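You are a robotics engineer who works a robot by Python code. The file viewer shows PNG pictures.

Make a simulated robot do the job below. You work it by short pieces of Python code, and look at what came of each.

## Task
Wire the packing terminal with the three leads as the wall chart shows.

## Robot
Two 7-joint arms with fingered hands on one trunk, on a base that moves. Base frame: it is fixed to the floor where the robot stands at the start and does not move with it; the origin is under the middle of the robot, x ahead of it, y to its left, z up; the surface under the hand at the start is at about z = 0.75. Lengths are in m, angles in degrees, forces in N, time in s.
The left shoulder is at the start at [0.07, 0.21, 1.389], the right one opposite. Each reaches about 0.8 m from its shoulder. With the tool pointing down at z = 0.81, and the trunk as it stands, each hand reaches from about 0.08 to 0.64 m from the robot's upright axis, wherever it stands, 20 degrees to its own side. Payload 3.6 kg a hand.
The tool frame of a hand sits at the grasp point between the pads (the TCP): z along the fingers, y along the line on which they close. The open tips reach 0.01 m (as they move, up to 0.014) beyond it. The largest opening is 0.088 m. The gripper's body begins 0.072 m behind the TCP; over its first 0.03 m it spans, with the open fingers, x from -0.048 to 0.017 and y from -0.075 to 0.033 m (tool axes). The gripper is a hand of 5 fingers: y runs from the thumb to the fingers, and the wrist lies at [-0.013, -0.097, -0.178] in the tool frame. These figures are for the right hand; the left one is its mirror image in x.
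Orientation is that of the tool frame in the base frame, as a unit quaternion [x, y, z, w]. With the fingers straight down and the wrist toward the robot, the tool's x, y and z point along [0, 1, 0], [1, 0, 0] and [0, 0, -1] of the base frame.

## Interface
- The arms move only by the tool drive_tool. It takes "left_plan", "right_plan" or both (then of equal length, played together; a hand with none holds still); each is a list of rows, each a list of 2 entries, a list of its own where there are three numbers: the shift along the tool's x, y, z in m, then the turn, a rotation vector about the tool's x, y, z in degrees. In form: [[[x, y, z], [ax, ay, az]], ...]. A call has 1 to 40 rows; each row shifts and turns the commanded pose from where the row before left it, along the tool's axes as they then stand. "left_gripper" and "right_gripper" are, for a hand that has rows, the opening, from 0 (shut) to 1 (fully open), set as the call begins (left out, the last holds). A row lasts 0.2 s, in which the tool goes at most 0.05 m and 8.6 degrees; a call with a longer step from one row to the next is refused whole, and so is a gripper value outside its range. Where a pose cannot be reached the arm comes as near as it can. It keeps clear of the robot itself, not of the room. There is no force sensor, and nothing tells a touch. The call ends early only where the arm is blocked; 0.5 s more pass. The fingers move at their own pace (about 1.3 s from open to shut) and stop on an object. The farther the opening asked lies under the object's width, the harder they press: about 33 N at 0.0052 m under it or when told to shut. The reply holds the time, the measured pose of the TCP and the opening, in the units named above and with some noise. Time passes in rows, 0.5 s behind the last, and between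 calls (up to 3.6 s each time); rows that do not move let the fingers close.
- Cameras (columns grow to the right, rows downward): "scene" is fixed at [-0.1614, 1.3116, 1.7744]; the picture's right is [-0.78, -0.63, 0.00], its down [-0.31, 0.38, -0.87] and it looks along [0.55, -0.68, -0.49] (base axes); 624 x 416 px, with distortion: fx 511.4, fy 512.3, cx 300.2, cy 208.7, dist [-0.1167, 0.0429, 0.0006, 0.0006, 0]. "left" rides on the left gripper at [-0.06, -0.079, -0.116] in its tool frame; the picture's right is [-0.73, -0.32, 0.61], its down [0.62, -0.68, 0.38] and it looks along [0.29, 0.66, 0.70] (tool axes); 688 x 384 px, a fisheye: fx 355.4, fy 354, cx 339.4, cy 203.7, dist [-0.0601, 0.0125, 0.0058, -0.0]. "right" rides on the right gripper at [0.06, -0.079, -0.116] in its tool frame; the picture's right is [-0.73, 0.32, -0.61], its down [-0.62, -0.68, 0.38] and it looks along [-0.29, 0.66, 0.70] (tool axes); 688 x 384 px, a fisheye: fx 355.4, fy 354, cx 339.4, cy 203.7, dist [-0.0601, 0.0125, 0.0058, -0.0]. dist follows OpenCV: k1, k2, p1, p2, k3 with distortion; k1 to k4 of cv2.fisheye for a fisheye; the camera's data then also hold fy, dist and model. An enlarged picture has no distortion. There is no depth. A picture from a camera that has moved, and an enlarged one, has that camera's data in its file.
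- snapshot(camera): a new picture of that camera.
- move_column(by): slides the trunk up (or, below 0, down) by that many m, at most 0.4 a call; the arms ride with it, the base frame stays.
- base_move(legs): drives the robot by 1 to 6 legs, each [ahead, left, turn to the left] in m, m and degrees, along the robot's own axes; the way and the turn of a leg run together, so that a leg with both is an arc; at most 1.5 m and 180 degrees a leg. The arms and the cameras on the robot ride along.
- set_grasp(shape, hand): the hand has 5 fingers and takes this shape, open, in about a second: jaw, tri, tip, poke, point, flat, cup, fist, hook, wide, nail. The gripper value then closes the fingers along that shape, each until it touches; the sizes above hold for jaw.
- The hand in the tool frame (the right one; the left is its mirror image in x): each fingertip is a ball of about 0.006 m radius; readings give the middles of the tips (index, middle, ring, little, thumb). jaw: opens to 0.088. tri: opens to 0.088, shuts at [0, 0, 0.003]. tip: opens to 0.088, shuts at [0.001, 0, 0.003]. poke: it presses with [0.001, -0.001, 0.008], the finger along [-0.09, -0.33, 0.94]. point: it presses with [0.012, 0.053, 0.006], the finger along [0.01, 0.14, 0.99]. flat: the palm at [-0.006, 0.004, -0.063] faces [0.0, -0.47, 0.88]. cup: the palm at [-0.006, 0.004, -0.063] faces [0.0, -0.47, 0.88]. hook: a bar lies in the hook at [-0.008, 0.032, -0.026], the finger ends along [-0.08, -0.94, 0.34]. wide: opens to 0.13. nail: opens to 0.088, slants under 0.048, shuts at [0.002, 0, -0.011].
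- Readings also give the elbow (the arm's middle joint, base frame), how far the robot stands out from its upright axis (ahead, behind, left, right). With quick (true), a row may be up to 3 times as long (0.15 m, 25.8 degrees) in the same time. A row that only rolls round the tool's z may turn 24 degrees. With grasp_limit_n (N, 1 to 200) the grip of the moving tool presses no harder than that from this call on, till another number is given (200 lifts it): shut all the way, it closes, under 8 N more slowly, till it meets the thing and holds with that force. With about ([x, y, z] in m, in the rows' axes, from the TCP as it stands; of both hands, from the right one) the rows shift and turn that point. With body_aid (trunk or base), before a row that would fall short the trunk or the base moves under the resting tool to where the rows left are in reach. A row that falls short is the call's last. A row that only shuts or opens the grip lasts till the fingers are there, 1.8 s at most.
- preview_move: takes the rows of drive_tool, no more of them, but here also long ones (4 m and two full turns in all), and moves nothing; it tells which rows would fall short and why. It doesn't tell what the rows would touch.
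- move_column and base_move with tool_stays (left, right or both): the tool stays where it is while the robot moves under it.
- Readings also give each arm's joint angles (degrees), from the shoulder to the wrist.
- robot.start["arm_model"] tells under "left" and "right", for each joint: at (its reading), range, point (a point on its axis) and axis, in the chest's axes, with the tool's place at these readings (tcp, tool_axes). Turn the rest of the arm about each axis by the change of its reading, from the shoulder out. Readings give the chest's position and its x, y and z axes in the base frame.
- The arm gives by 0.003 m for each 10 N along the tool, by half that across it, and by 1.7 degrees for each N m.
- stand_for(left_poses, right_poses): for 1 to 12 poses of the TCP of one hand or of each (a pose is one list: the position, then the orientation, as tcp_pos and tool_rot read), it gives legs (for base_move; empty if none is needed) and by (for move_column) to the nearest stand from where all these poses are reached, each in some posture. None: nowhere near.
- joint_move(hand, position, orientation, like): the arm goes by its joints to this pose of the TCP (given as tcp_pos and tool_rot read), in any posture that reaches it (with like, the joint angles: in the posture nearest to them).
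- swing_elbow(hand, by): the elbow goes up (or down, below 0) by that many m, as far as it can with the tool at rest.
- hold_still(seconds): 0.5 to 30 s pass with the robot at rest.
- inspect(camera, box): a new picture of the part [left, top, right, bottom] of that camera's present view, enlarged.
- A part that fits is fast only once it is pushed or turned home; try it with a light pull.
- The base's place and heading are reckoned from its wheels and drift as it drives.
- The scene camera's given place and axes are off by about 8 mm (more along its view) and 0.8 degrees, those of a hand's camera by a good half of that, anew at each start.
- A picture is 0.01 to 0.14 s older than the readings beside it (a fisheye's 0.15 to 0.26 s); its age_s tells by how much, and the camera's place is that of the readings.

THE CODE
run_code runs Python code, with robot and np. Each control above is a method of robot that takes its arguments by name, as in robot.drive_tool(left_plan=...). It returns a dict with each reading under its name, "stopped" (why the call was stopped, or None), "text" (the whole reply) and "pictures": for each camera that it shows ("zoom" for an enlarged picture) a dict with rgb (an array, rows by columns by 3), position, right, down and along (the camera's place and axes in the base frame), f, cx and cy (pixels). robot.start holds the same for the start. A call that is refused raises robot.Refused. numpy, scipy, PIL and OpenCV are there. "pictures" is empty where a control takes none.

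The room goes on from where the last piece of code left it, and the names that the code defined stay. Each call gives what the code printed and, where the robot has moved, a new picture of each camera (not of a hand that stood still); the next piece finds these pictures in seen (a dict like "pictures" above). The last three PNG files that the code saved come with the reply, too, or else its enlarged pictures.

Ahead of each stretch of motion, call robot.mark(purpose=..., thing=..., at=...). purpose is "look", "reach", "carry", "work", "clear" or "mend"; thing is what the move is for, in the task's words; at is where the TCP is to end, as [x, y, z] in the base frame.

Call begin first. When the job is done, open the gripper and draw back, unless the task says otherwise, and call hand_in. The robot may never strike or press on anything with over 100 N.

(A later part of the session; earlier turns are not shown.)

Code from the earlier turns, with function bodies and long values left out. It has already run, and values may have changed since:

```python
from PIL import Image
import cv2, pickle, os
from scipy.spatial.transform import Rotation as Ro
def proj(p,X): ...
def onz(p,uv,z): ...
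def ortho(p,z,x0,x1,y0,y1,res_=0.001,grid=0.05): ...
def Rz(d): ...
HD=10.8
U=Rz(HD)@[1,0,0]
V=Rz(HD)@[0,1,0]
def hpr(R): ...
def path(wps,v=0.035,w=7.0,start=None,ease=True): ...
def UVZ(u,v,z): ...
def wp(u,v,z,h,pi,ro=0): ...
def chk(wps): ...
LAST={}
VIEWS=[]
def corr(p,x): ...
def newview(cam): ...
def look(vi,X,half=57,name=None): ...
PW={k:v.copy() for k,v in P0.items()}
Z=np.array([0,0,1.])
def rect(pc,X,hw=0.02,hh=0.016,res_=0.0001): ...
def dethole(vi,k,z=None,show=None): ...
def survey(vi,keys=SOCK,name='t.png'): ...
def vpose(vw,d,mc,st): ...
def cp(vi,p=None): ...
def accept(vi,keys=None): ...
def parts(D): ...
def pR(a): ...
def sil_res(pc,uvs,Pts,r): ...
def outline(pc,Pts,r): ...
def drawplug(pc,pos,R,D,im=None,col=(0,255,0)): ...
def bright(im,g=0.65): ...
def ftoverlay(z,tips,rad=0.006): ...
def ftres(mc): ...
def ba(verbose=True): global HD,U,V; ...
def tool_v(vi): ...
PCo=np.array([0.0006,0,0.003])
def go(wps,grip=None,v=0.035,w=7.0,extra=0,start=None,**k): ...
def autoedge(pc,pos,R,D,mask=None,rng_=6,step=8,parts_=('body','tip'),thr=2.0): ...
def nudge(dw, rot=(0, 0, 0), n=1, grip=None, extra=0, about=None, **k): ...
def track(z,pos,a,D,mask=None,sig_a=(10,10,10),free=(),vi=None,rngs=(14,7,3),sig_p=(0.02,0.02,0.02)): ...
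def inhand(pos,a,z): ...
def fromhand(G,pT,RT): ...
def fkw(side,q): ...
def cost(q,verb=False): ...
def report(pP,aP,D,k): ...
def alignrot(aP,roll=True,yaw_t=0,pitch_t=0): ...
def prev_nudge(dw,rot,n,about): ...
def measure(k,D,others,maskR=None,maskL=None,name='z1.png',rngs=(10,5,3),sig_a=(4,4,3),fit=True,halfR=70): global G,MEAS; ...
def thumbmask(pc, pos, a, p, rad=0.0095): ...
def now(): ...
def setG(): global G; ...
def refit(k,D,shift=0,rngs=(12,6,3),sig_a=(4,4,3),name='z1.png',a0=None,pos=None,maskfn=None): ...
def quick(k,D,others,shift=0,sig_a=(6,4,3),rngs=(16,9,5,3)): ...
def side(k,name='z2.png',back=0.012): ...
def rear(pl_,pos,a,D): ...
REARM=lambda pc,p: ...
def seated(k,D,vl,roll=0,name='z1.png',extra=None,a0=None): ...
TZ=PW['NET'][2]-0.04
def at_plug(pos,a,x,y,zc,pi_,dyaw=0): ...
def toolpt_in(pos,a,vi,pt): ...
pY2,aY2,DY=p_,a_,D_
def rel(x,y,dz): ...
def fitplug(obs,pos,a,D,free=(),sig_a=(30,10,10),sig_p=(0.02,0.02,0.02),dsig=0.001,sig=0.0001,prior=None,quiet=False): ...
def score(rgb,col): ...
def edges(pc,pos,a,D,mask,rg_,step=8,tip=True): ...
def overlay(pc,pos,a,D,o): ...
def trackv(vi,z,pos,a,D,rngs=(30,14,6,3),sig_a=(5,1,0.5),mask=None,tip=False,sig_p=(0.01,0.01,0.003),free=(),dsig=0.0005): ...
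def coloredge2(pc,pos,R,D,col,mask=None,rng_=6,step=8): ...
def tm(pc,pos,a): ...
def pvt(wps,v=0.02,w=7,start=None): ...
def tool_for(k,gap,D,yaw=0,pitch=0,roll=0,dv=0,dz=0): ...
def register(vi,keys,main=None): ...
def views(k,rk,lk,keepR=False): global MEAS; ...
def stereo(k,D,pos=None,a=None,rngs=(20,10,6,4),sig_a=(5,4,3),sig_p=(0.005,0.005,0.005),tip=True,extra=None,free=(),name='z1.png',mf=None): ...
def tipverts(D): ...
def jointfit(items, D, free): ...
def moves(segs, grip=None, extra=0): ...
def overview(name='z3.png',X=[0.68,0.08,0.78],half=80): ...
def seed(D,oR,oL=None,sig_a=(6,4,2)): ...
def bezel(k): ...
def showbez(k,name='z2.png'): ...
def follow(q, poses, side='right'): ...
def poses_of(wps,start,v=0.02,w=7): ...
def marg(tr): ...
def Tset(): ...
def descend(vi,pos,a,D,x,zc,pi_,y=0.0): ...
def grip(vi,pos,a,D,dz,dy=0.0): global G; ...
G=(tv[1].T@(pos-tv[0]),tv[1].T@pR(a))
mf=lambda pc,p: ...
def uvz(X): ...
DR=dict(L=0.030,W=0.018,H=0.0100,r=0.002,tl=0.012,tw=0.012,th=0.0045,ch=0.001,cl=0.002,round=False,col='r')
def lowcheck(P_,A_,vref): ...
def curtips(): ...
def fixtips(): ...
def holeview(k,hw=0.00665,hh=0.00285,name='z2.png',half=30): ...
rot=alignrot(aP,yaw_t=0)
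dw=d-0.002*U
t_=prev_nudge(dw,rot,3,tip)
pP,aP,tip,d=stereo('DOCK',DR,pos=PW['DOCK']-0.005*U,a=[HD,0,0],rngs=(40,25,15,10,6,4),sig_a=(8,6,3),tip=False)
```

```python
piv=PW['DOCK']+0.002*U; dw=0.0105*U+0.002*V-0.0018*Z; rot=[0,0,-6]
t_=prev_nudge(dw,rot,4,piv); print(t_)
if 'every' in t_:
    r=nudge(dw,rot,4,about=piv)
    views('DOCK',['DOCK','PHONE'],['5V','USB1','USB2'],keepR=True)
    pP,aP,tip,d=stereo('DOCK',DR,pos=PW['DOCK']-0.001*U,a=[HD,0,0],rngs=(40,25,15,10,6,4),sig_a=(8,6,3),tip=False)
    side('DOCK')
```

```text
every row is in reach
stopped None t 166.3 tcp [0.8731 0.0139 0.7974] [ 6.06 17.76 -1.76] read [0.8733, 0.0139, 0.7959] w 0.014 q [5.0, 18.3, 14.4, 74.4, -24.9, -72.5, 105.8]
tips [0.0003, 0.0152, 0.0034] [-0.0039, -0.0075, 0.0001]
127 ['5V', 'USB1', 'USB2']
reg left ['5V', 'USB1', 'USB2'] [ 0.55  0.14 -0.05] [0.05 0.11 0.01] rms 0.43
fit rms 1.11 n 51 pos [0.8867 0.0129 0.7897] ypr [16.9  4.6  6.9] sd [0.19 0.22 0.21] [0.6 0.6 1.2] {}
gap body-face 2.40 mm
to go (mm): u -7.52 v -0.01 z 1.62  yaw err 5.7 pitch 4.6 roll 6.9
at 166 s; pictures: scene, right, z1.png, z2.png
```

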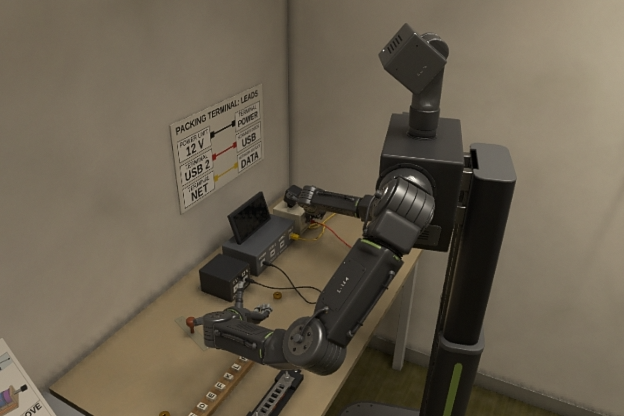

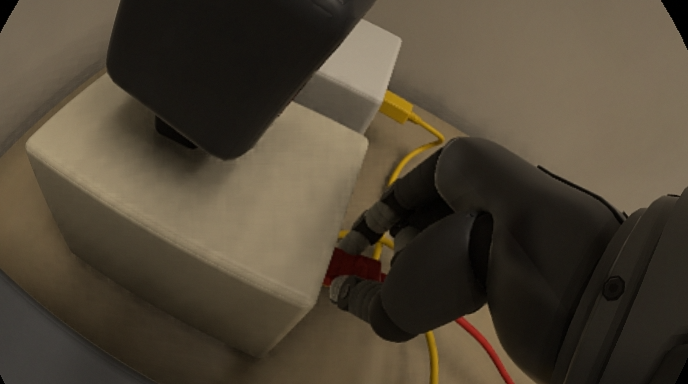

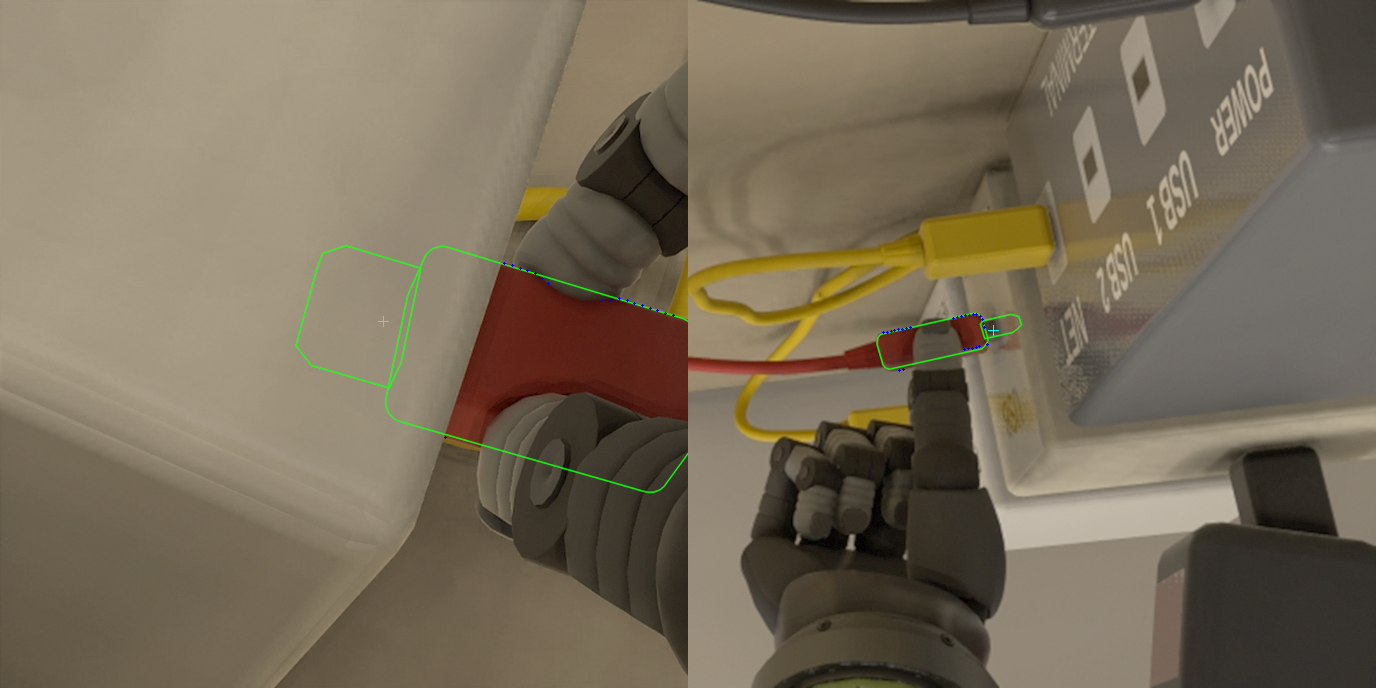

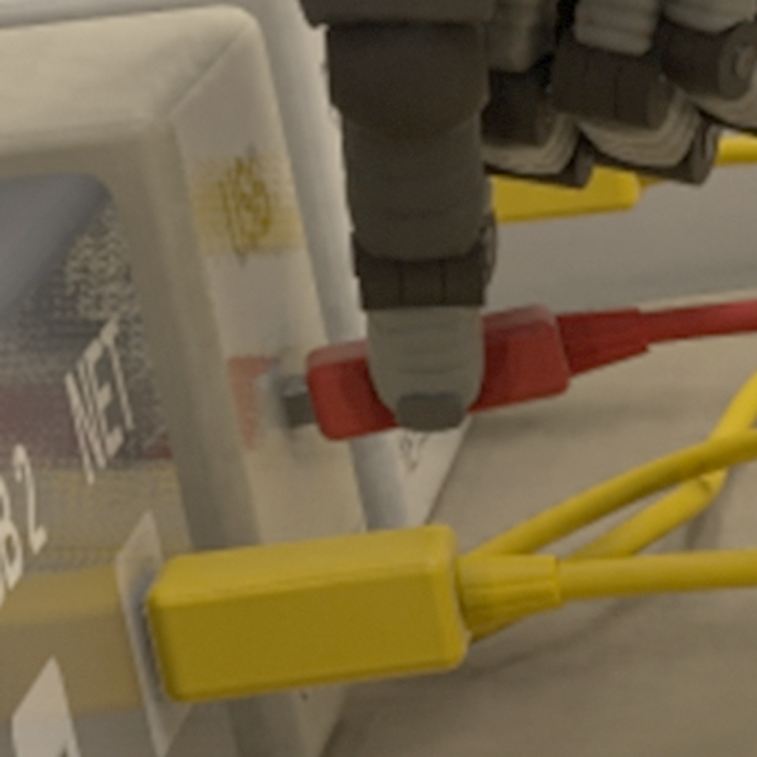

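```python
piv=PW['DOCK']+0.003*U; dw=0.0003*U+0.0007*V-0.0022*Z; rot=[0,0,-4]
t_=prev_nudge(dw,rot,2,piv); print(t_)
if 'every' in t_:
    r=nudge(dw,rot,2,about=piv,extra=1)
    views('DOCK',['DOCK','PHONE'],['5V','USB1','USB2'],keepR=True)
    pP,aP,tip,d=stereo('DOCK',DR,pos=PW['DOCK']-0.001*U,a=[HD,0,0],rngs=(25,15,10,6,4),sig_a=(8,6,2),tip=False)
    side('DOCK')
```

```text
every row is in reach
stopped None t 167.3 tcp [0.875  0.0161 0.7945] [ 2.23 17.66 -1.79] read [0.8742, 0.0184, 0.7939] w 0.0149 q [7.1, 17.3, 14.6, 72.2, -27.0, -74.5, 108.6]
tips [0.0002, 0.016, 0.003] [-0.0023, -0.0072, 0.0]
129 ['5V', 'USB1', 'USB2']
reg left ['5V', 'USB1', 'USB2'] [ 0.39  0.04 -0.08] [ 0.03  0.11 -0.  ] rms 0.39
fit rms 1.15 n 41 pos [0.8896 0.0173 0.7906] ypr [17.2 -0.4  3.6] sd [0.3  0.32 0.35] [0.8 0.8 1. ] {}
gap body-face -1.25 mm
to go (mm): u -11.20 v -3.85 z -0.23  yaw err 6.0 pitch -0.4 roll 3.6
at 167 s; pictures: scene, right, z1.png, z2.png
```

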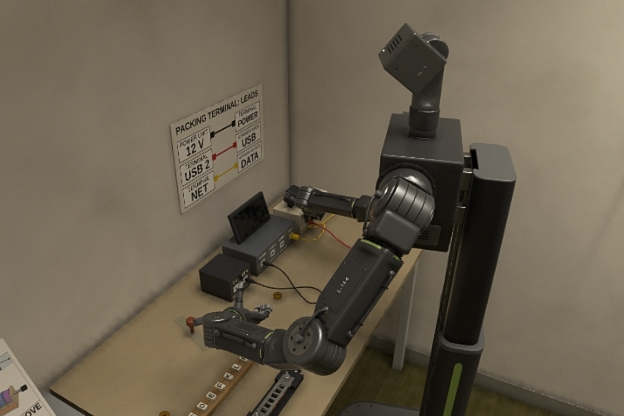

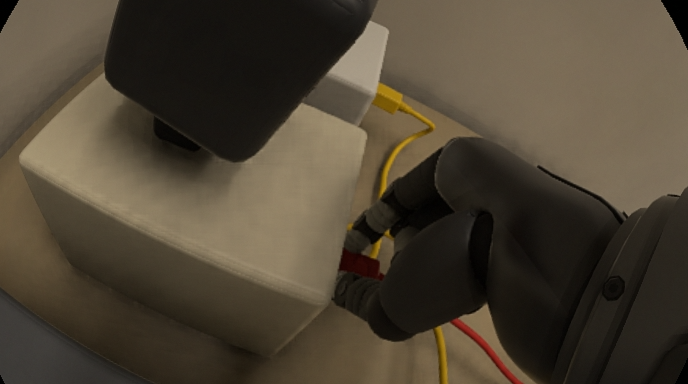

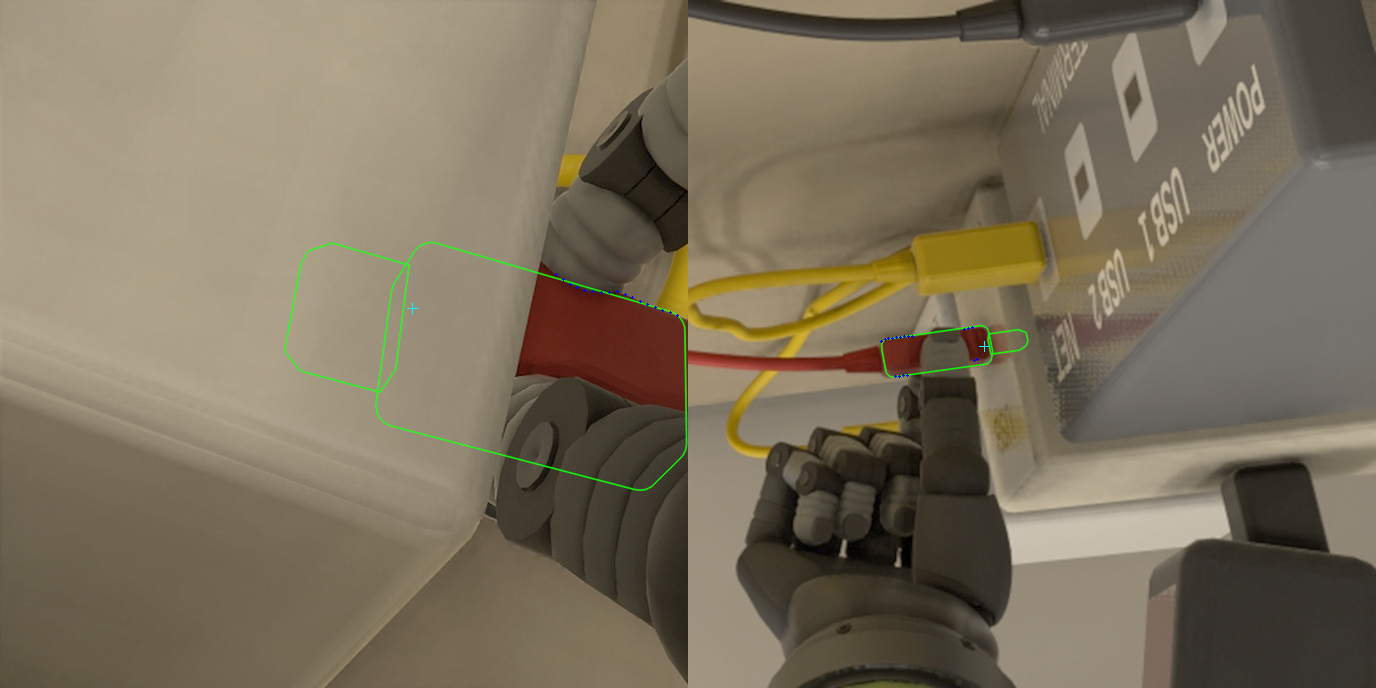

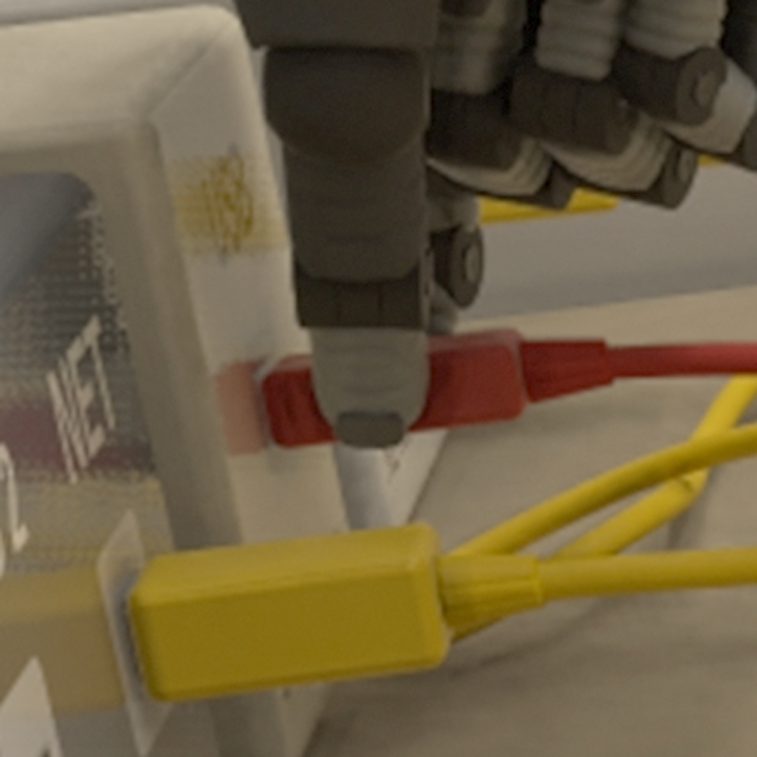

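```python
def seated2(k,D,vl,name='z1.png',half=20):
    zl=look(vl,PW[k]-0.012*U,half=half); pc=cp(vl,zl); pos=PW[k].copy(); a=[HD,0,0]
    for rg_ in (8,4):
        o=edges(pc,pos,a,D,None,rg_,step=3,tip=False)
        pos,a,_=fitplug([(pc,o)],pos,a,D,sig_a=(0.7,3,2),sig_p=(0.002,0.0002,0.002),prior=(PW[k],[HD,0,0]),quiet=rg_>4)
    print(k,'gap %.2f mm'%((PW[k]-pos)@U*1e3),'dz %.2f'%((pos-PW[k])[2]*1e3))
    im=overlay(pc,pos,a,D,o); Image.fromarray(cv2.resize(im[172:516,172:516],None,fx=2,fy=2)[::-1,::-1]).save(name)
seated2('DOCK',DR,MEAS['vl']); seated2('NET',DY,MEAS['vl'],name='z2.png')
```

```text
fit rms 1.18 n 61 pos [0.8893 0.0143 0.79  ] ypr [11.4  0.6  4.7] sd [0.17 0.2  0.15] [0.7 0.4 0.6] {}
DOCK gap -0.40 mm dz -0.48
fit rms 0.33 n 115 pos [0.8661 0.1275 0.7905] ypr [11.2 -0.7 -0.1] sd [0.12 0.2  0.08] [0.6 0.3 0.4] {}
NET gap 0.41 mm dz 0.05
at 167 s; pictures: z1.png, z2.png
```

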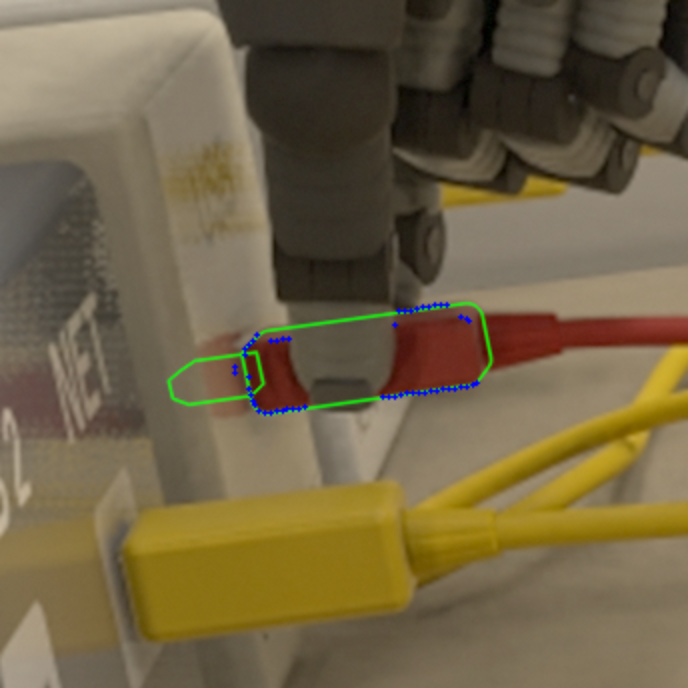

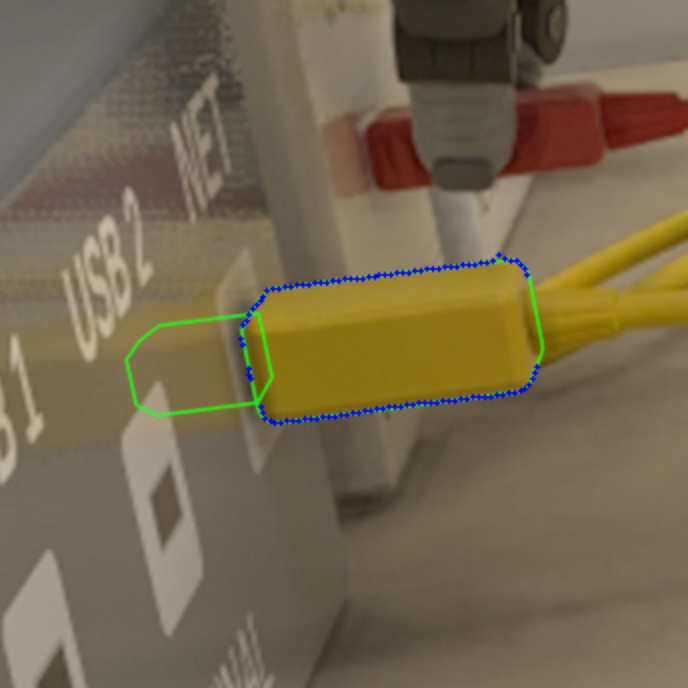

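```python
p0,_=now()
robot.mark(purpose='work',thing='light pull on red plug in SCANNER DOCK USB',at=[float(a) for a in p0-0.004*U])
r=nudge(-0.0108*U-0.0015*V,[0,0,4],3)
vl=newview('left'); survey(vl,['5V','USB1','USB2','PHONE'],name='t3.png'); register(vl,['5V','USB1','USB2','PHONE'],'USB2')
if os.path.exists('t3.png'): os.remove('t3.png')
seated2('DOCK',DR,vl); MEAS['vl']=vl; side('DOCK')
```

```text
stopped None t 168.4 tcp [0.8698 0.0153 0.7932] [ 6.75 17.79 -1.35] read [0.8688, 0.0168, 0.7928] w 0.0168 q [3.4, 17.9, 14.9, 76.1, -24.5, -72.1, 105.4]
tips [0.0002, 0.0142, 0.0022] [0.0047, -0.008, 0.0005]
130 ['5V', 'USB1', 'USB2']
reg left ['5V', 'USB1', 'USB2'] [-0.07  0.53  1.32] [ 0.09  0.04 -0.04] rms 0.68
fit rms 0.80 n 61 pos [0.889  0.0143 0.7901] ypr [11.2 -0.7  4.6] sd [0.15 0.2  0.13] [0.7 0.4 0.6] {}
DOCK gap -0.11 mm dz -0.34
at 168 s; pictures: scene, right, z1.png, z2.png
```

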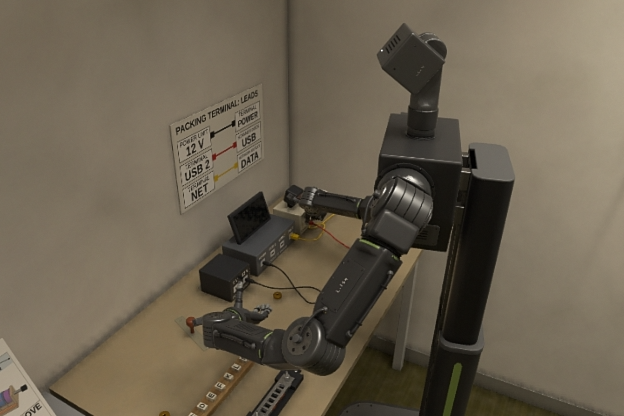

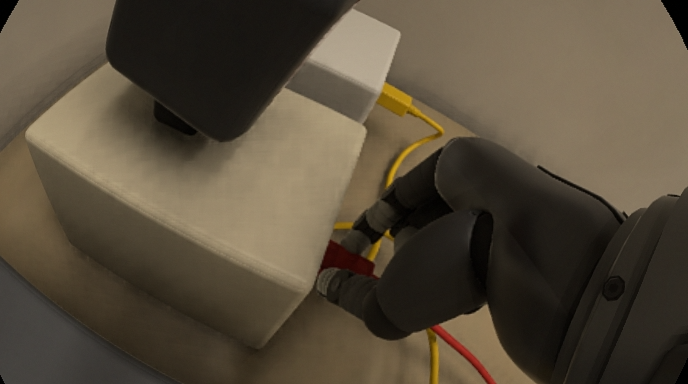

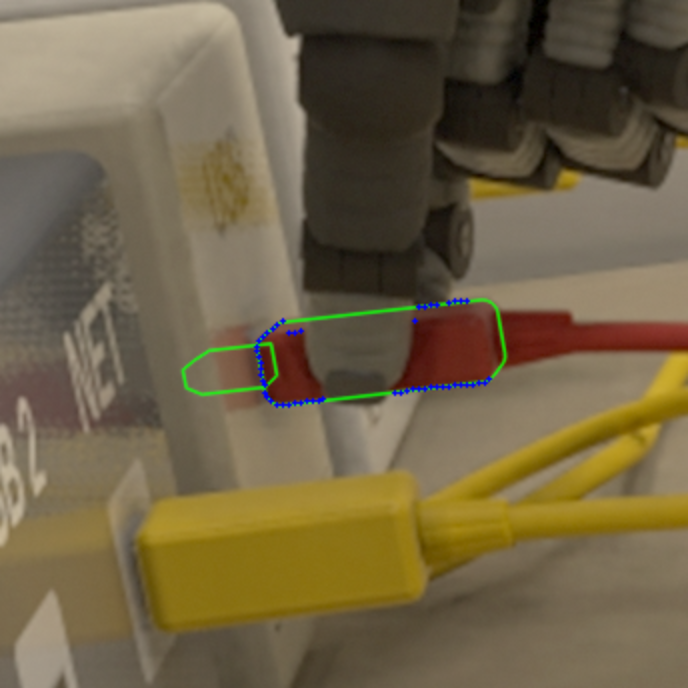

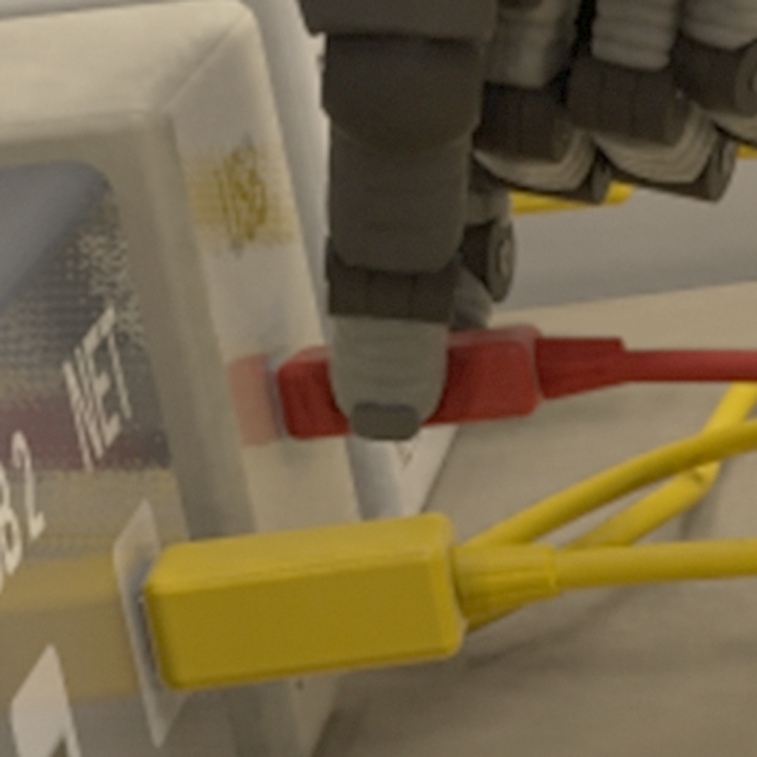

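```python
p=robot.snapshot(camera='left')['pictures']['left']; Image.fromarray(bright(p['rgb'])[::-1,::-1]).resize((1376,768)).save('z3.png')
im=ortho(cp(vl),TZ+0.003,0.45,0.93,-0.2,0.5,0.0006); Image.fromarray(bright(im)).save('z2.png')
z=look(vl,[0.575,0.30,0.755],half=35); Image.fromarray(bright(z['rgb'])).save('z1.png'); zR2=z
```

```text
at 168 s; pictures: z3.png, z2.png, z1.png
```

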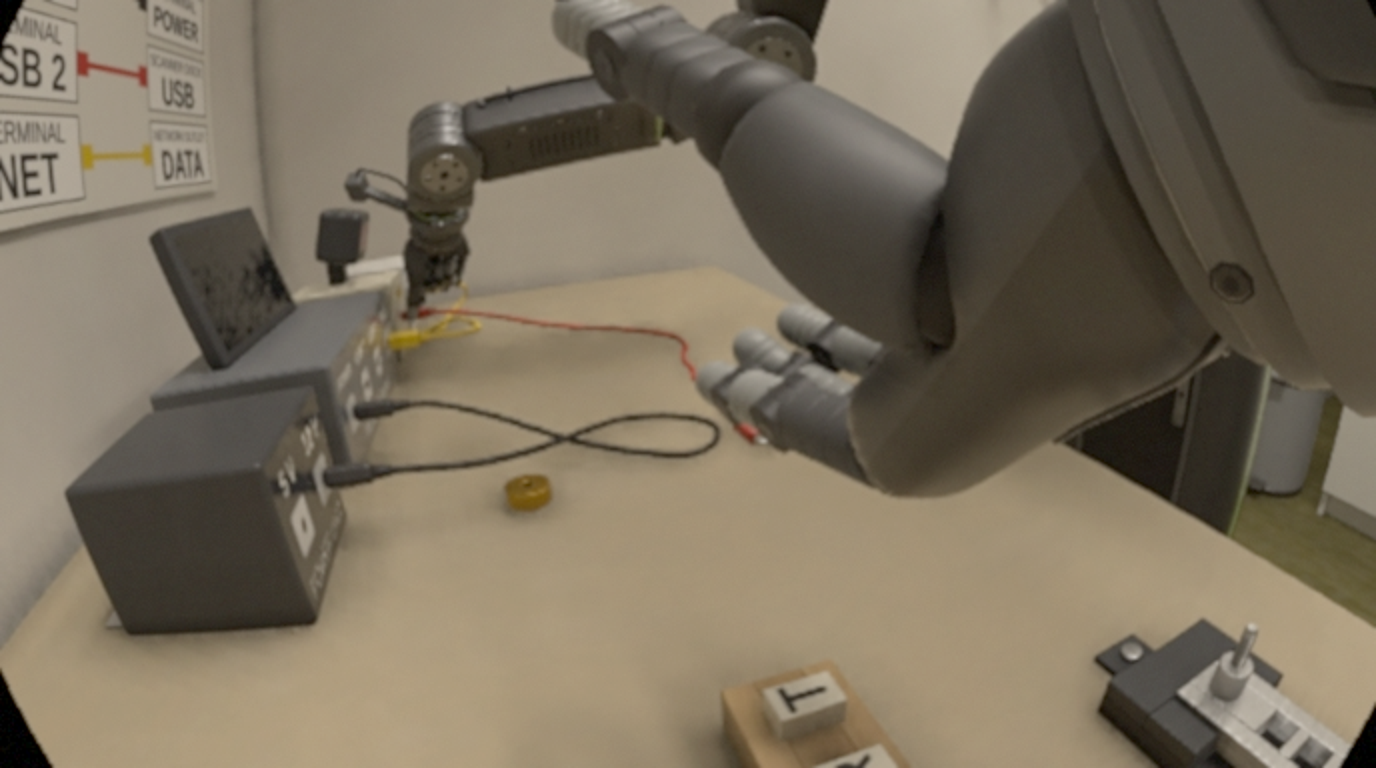

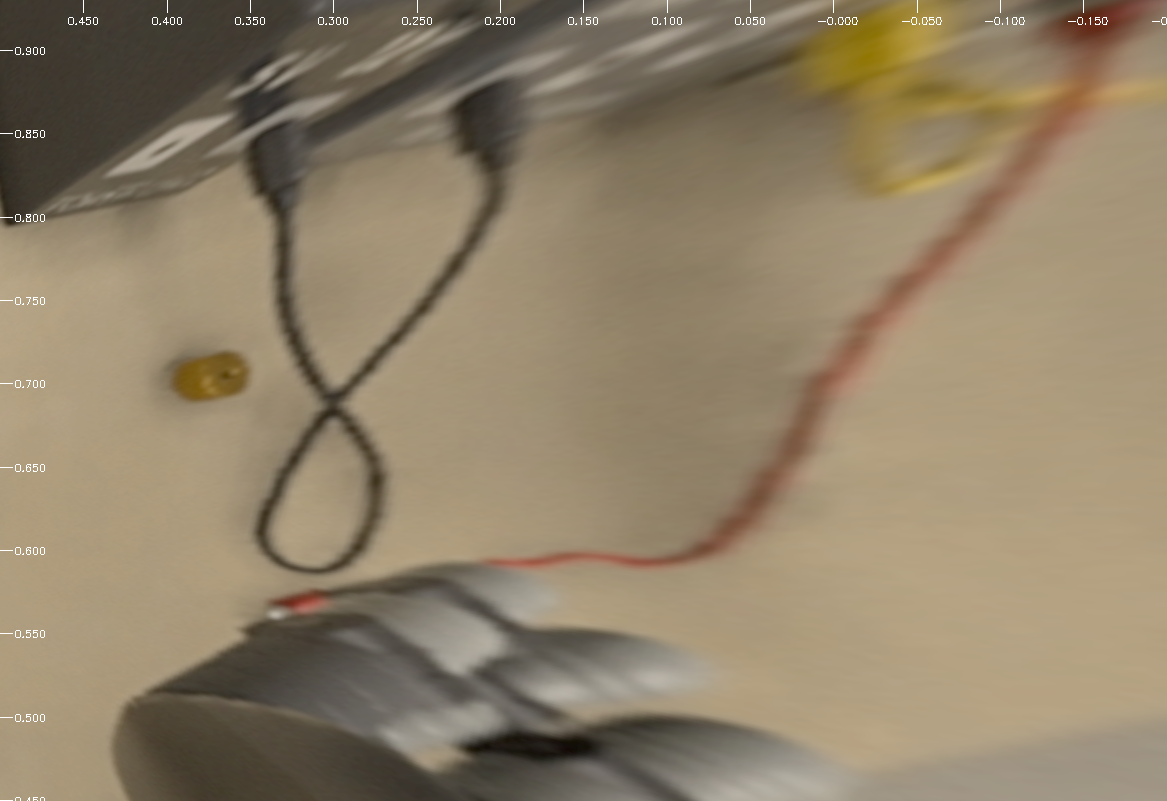

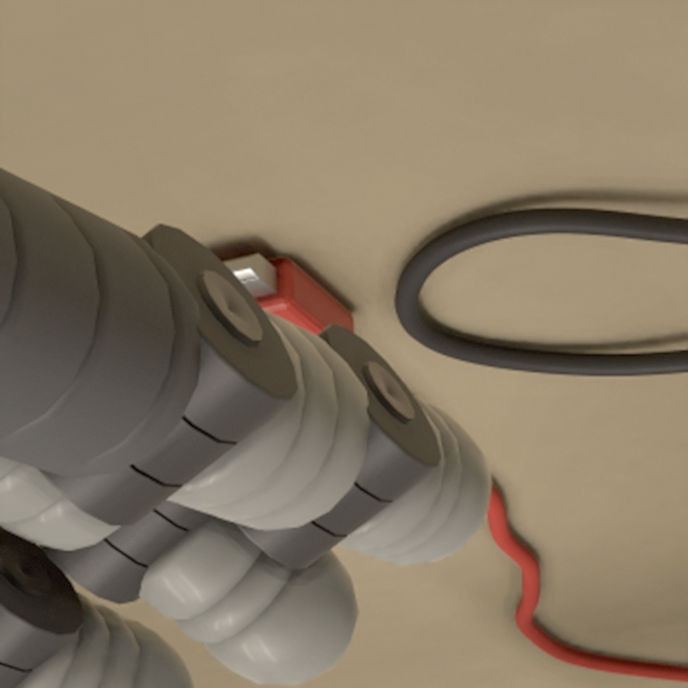

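```python
pc=cp(vl,zR2)
best=None
oL={'body':[np.array(q,float) for q in [(290,259),(305,272),(320,285),(335,298),(348,310),(353,322),(280,257)]]}
R2p,R2a,_=fitplug([(pc,oL)],np.array([0.561,0.333,TZ+0.0055]),np.array([104.,0,0]),DR,sig_a=(5,0.5,0.5),sig_p=(0.01,0.01,0.0003))
Image.fromarray(cv2.resize(overlay(pc,R2p,R2a,DR,oL)[172:516,120:464],None,fx=2,fy=2)).save('z1.png')
q0=LAST['r']['right_joint angles']; st=now(); u0,v0,z0=uvz(st[0]); h0,p0_,r0_=hpr(st[1]); print(q0,u0,v0,z0,h0,p0_,r0_)
hov=at_plug(R2p,R2a,-0.0165-0.012,0,0.045,26); print(hov,uvz(hov[:3]))
for ro_ in (0,5,-5):
    W_=[wp(u0-0.015,v0,z0+0.035,h0+2,p0_+3,r0_), wp(0.79,-0.12,0.86,22,24,ro_/3), wp(0.71,-0.01,0.865,55,26,ro_), wp(0.64,0.11,0.84,88,26,ro_*0.7), hov]
    tr=follow(q0,poses_of(W_+[at_plug(R2p,R2a,-0.0165,0,0.009,26)],st,0.035,7)); m=marg(tr)
    print(ro_,len(tr),m[0].round(0),round(m[1],4),round(m[2],1),tr[-1][0].round(0))
```

```text
fit rms 0.22 n 13 pos [0.5623 0.3315 0.7556] ypr [104.9  -0.2  -0. ] sd [0.28 0.77 0.3 ] [0.8 0.4 0.5] {}
[3.4, 17.9, 14.9, 76.1, -24.5, -72.1, 105.4] 0.8562 -0.1538 0.7932 6.745278090390556 17.79041718774735 -1.3464398390035877
[np.float64(0.5700497130899425), np.float64(0.30216974672039715), np.float64(0.7975893424179288), np.float64(104.85012020969205), 26, 0] [0.6179 0.1858 0.7976]
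0 18 [ 17.  40. 122.  15. 140.   6.  68.] 0.0 11.8 [-33.  25. -25. 109. -14. -27.  67.]
5 18 [ 18.  40. 125.  14. 140.   6.  68.] 0.0 11.9 [-34.  23. -22. 109. -11. -26.  61.]
-5 18 [ 16.  40. 120.  15. 140.   6.  68.] 0.0 11.9 [-32.  28. -27. 109. -17. -27.  72.]
at 168 s; pictures: z1.png
```

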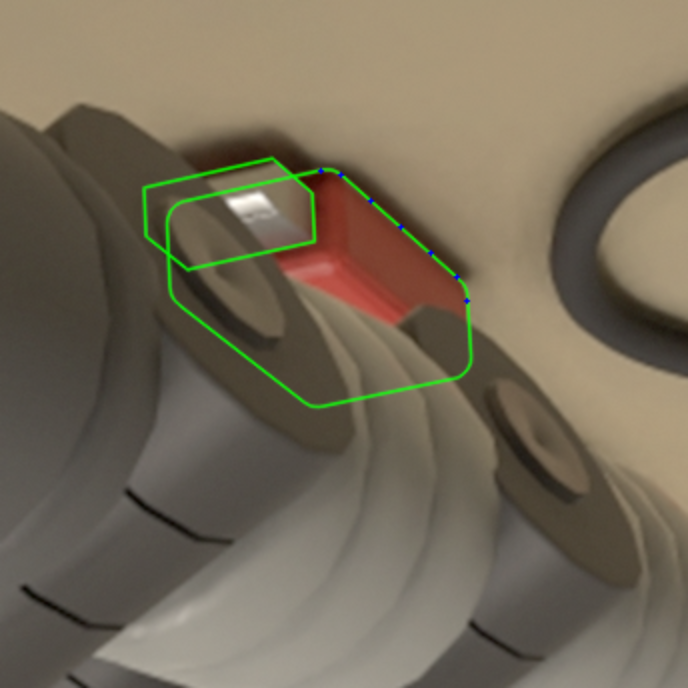

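```python
W_=[wp(u0-0.015,v0,z0+0.032,h0+3,p0_+6,r0_), wp(0.79,-0.12,0.855,24,26,0), wp(0.71,-0.01,0.86,55,26,0), wp(0.64,0.11,0.84,88,26,0), hov]
n,t_=pvt(W_,0.035,7); print(n,t_)
if 'every' in t_:
    robot.mark(purpose='clear',thing='red plug in SCANNER DOCK USB',at=[float(a) for a in W_[0][:3]])
    rows=[[[0,0,0],[0,0,0]]]+path(W_[:1],v=0.02,w=7)
    r=robot.drive_tool(right_plan=rows,right_gripper=0.31); LAST['r']=r
    print(r['stopped'],r['right_width'],r['right_fingertips'])
    n,t_=pvt(W_[1:],0.035,7); print(n,t_)
    if 'every' in t_:
        robot.mark(purpose='reach',thing='second plug of the red lead',at=[float(a) for a in at_plug(R2p,R2a,-0.0165,0,0.009,26)[:3]])
        r=go(W_[1:],v=0.035,w=7,extra=1)
        vr=newview('right'); VIEWS[vr]['s']=2
        survey(vr,['5V','USB1','USB2'],name='t3.png'); register(vr,['5V','USB1','USB2'],'USB1')
        vl=newview('left'); survey(vl,['5V','USB1','USB2','PHONE'],name='t3.png'); register(vl,['5V','USB1','USB2','PHONE'],'USB2')
        if os.path.exists('t3.png'): os.remove('t3.png')
        zr=look(vr,R2p+pR(R2a)@[-0.012,-0.01,0],half=75)
        p_,a_,im,_=trackv(vr,zr,R2p,R2a,DR,rngs=(40,20,10,6,4),sig_a=(5,1.5,1),mask=tm(cp(vr,zr),R2p,R2a),tip=True,sig_p=(0.005,0.005,0.005))
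        Image.fromarray(im).save('z1.png'); seated2('DOCK',DR,vl,name='z2.png')
```

```text
16 every row is in reach
None 0.0264 [[-0.0001, 0.0189, 0.003], [-0.0085, -0.0037, -0.0401], [-0.021, -0.0056, -0.0469], [-0.0306, -0.0066, -0.0516], [-0.0006, -0.02, 0.0029]]
15 every row is in reach
stopped None t 174.2 tcp [0.5702 0.3023 0.7983] [105.32  26.08  -0.13] read [0.5702, 0.3019, 0.7984] w 0.0264 q [-35.8, 30.8, -23.4, 117.7, -11.2, -31.0, 67.2] chest 1.2996
tips [-0.0001, 0.0189, 0.003] [-0.0006, -0.02, 0.0029]
131 ['5V', 'USB1', 'USB2']
reg right ['5V', 'USB1', 'USB2'] [ 1.85  0.87 -0.45] [-0.1   0.58  0.54] rms 1.05
132 ['5V', 'USB1', 'USB2']
reg left ['5V', 'USB1', 'USB2'] [-0.04  0.61  1.53] [ 0.12  0.04 -0.05] rms 0.79
fit rms 0.26 n 70 pos [0.563  0.3303 0.7543] ypr [104.7   0.3   0. ] sd [0.21 0.12 0.49] [0.3 0.6 0.9] {}
fit rms 0.34 n 91 pos [0.8884 0.0143 0.79  ] ypr [10.7 -4.3  1.8] sd [0.16 0.2  0.09] [0.6 0.3 0.4] {}
DOCK gap 0.47 mm dz -0.43
at 174 s; pictures: scene, right, z1.png, z2.png
```

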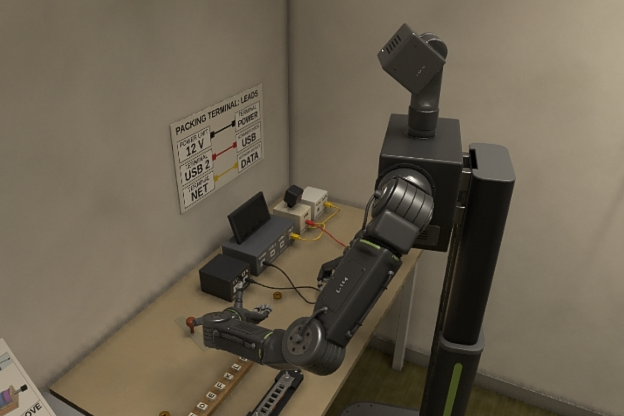

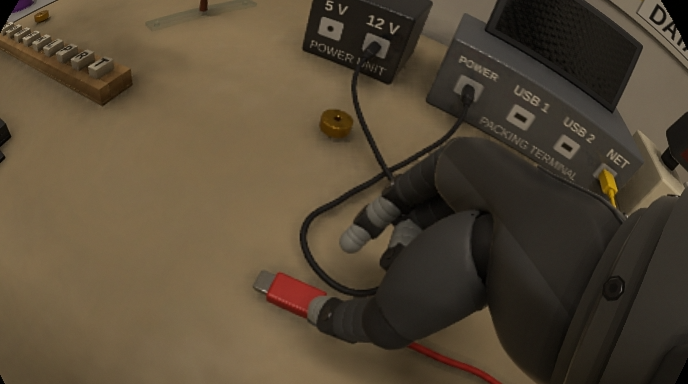

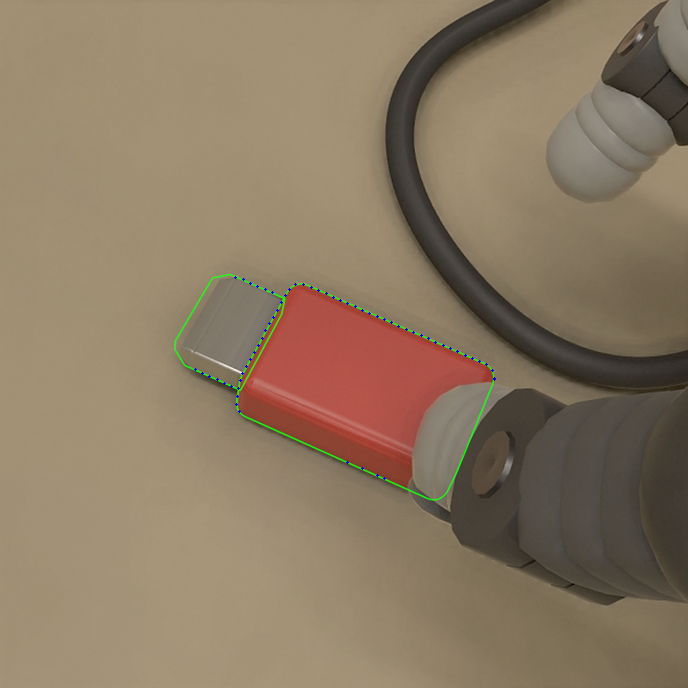

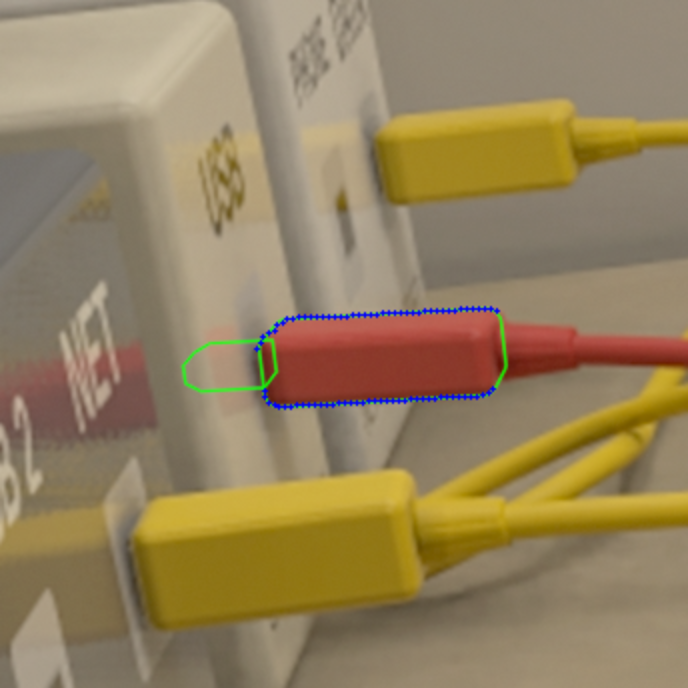

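```python
R2p,R2a=p_.copy(),a_.copy(); zt=R2p[2]-DR['H']/2
pcr=cp(vr,zr)
cl=[(470,28),(425,62),(403,110),(402,170),(420,225),(455,275),(500,320),(550,352),(600,369),(660,372)]
zl=look(vl,[0.60,0.31,0.755],half=30); pcl=cp(vl,zl); iml=bright(zl['rgb'])
cols={0.0022:(0,255,0),0.006:(255,0,0),0.010:(0,0,255)}
for h,c in cols.items():
    P_=np.array([onz(pcr,q,zt+h) for q in cl]); Q=(P_-R2p)@Rz(R2a[0])
    print(h,np.round(Q[:,:2]*1e3,1).tolist())
    for q in proj(pcl,P_): cv2.circle(iml,(int(q[0]),int(q[1])),2,c,-1)
iml=drawplug(dict(pcl,rgb=iml),R2p,pR(R2a),DR)
Image.fromarray(iml).save('z1.png')
```

```text
0.0022 [[-4.9, -64.9], [-1.0, -55.0], [-1.5, -44.9], [-5.6, -34.9], [-11.6, -27.6], [-19.2, -22.4], [-27.6, -18.8], [-35.8, -17.4], [-43.1, -18.1], [-51.2, -21.5]]
0.006 [[-5.3, -61.9], [-1.5, -52.1], [-2.0, -42.2], [-6.0, -32.5], [-11.9, -25.3], [-19.3, -20.2], [-27.5, -16.7], [-35.5, -15.3], [-42.7, -16.1], [-50.7, -19.4]]
0.01 [[-5.7, -58.6], [-2.0, -49.1], [-2.5, -39.4], [-6.4, -29.9], [-12.2, -22.9], [-19.4, -18.0], [-27.5, -14.5], [-35.3, -13.2], [-42.3, -13.9], [-50.1, -17.1]]
at 174 s; pictures: z1.png
```

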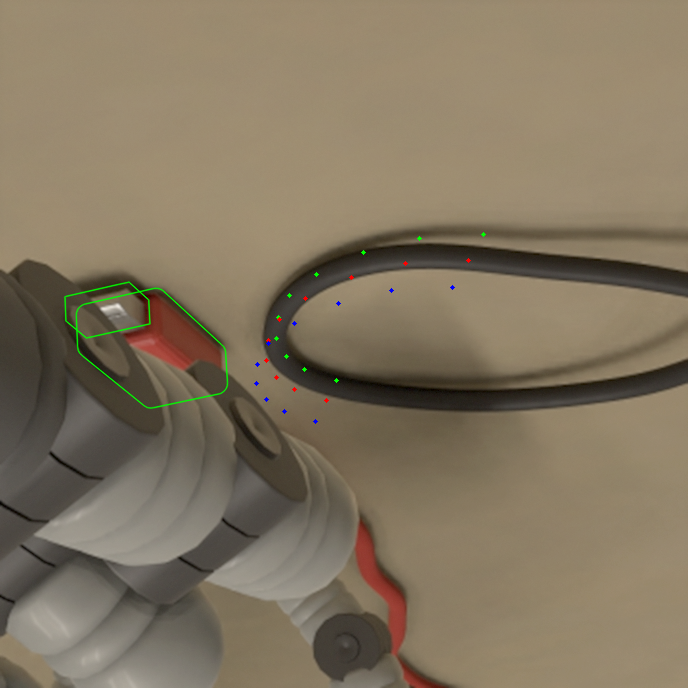

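```python
zb=R2p[2]-DR['H']/2-TZ
w1=at_plug(R2p,R2a,-0.012,0.0015,zb+0.024,26); w2=at_plug(R2p,R2a,-0.0145,0.002,zb+0.0103,26)
print(pvt([w1,w2],0.012,6,start=tool_v(vr)))
r=go([w1,w2],v=0.012,w=6,start=tool_v(vr),extra=1)
vl2=vl
v3,p3,a3=lowcheck(R2p,R2a,vr)
zz=look(v3,R2p+pR(R2a)@[-0.016,-0.014,0],half=45); Image.fromarray(bright(zz['rgb'])).save('z2.png')
```

```text
(5, 'every row is in reach')
stopped None t 175.6 tcp [0.5633 0.3165 0.7622] [105.24  26.24  -0.05] read [0.5617, 0.3164, 0.7618] w 0.0264 q [-33.1, 25.4, -24.9, 109.1, -14.1, -26.5, 66.3] chest 1.2995
tips [-0.0001, 0.0189, 0.003] [-0.0006, -0.02, 0.0029]
fit rms 0.36 n 131 pos [0.5641 0.328  0.754 ] ypr [103.7   0.5   0.5] sd [0.15 0.04 0.27] [0.2 0.3 0.8] {}
pinch [-0.0117  0.0034  0.0062] above table 11.1
at 176 s; pictures: scene, right, z1.png, z2.png
```

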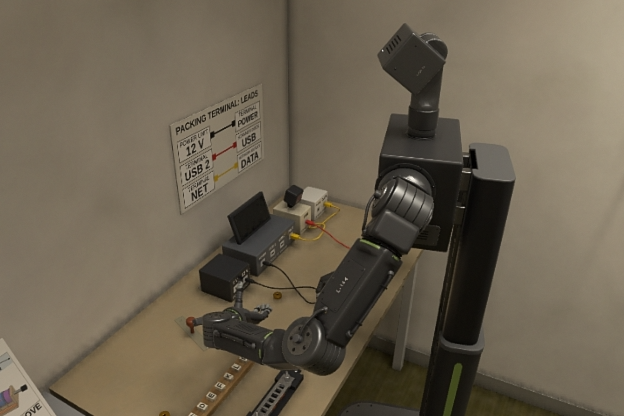

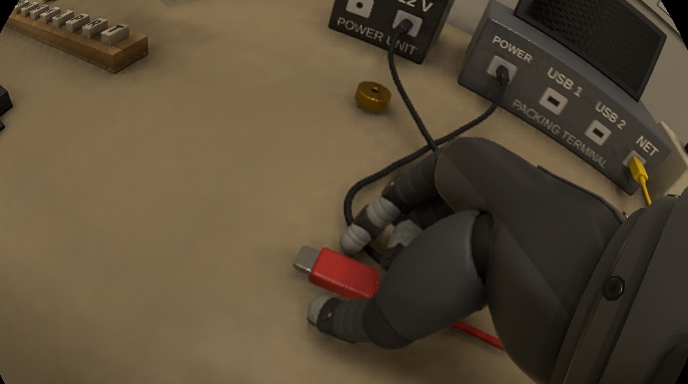

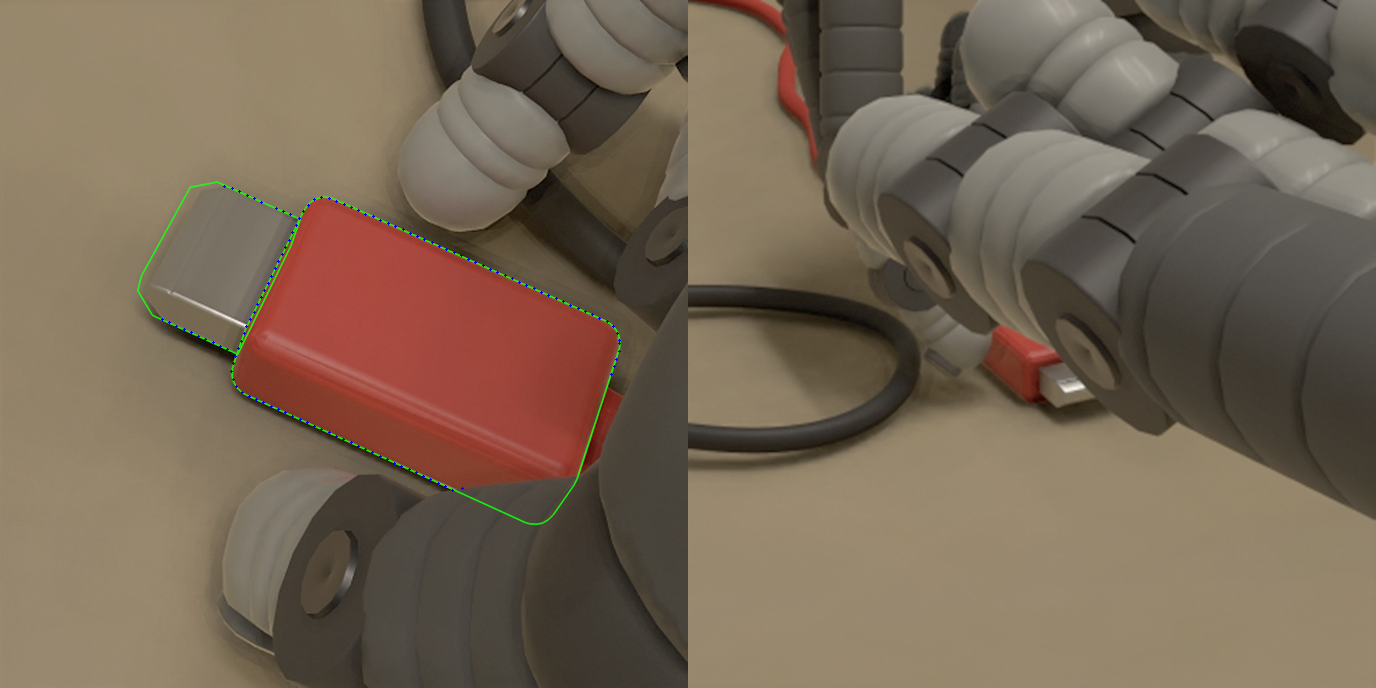

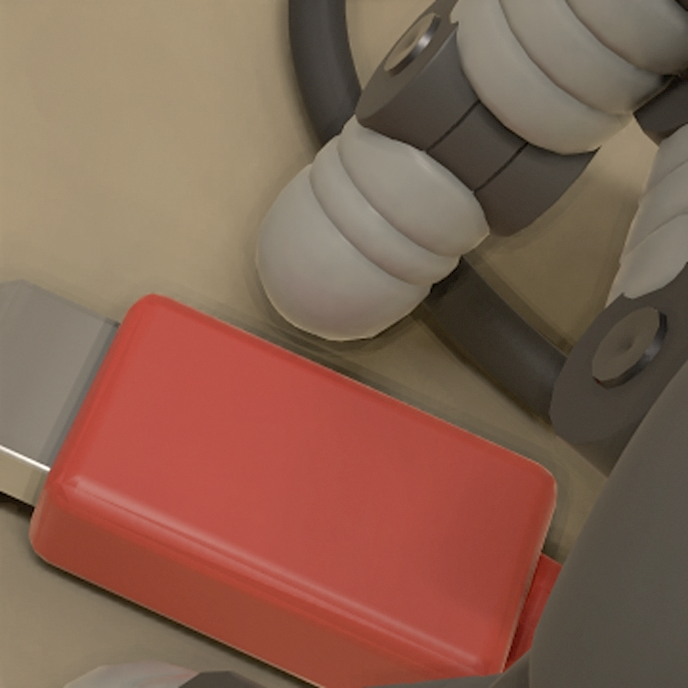

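```python
r=moves([(Rz(a3[0])@[-0.0033,-0.0008,0]+np.array([0,0,-0.0019]),1)],extra=0)
v4,p4,a4=lowcheck(p3,a3,v3)
t4=toolpt_in(p4,a4,v4,PCo); h4=t4[2]+DR['H']/2
if abs(h4-0.0091)<0.0011 and abs(t4[0]+0.015)<0.002:
    r=grip(v4,p4,a4,DR,0.0091-h4,dy=-min(0.0015,t4[1]))
    vl_=newview('left'); VIEWS[vl_]['d']=VIEWS[vl2]['d'].copy(); zl=look(vl_,R2p+pR(R2a)@[-0.016,0,0],half=25)
    Image.fromarray(bright(zl['rgb'])[::-1,::-1]).save('z2.png'); print(G[0], Ro.from_matrix(G[1]).as_euler('ZYX',degrees=True))
```

```text
stopped None t 176.2 moved uvz [ 0.9 -3.4  0.4] [105.27  26.21  -0.01] w 0.0262 q [-33.1, 25.7, -24.8, 108.8, -13.8, -26.1, 66.4]
tips [-0.0001, 0.0189, 0.003] [0.0012, -0.0204, 0.0033]
fit rms 0.42 n 141 pos [0.5638 0.327  0.7579] ypr [103.7   0.7   0.7] sd [0.12 0.04 0.21] [0.2 0.3 0.7] {}
pinch [-0.0143  0.0022  0.0028] above table 7.7
at 176 s; pictures: scene, z1.png
```

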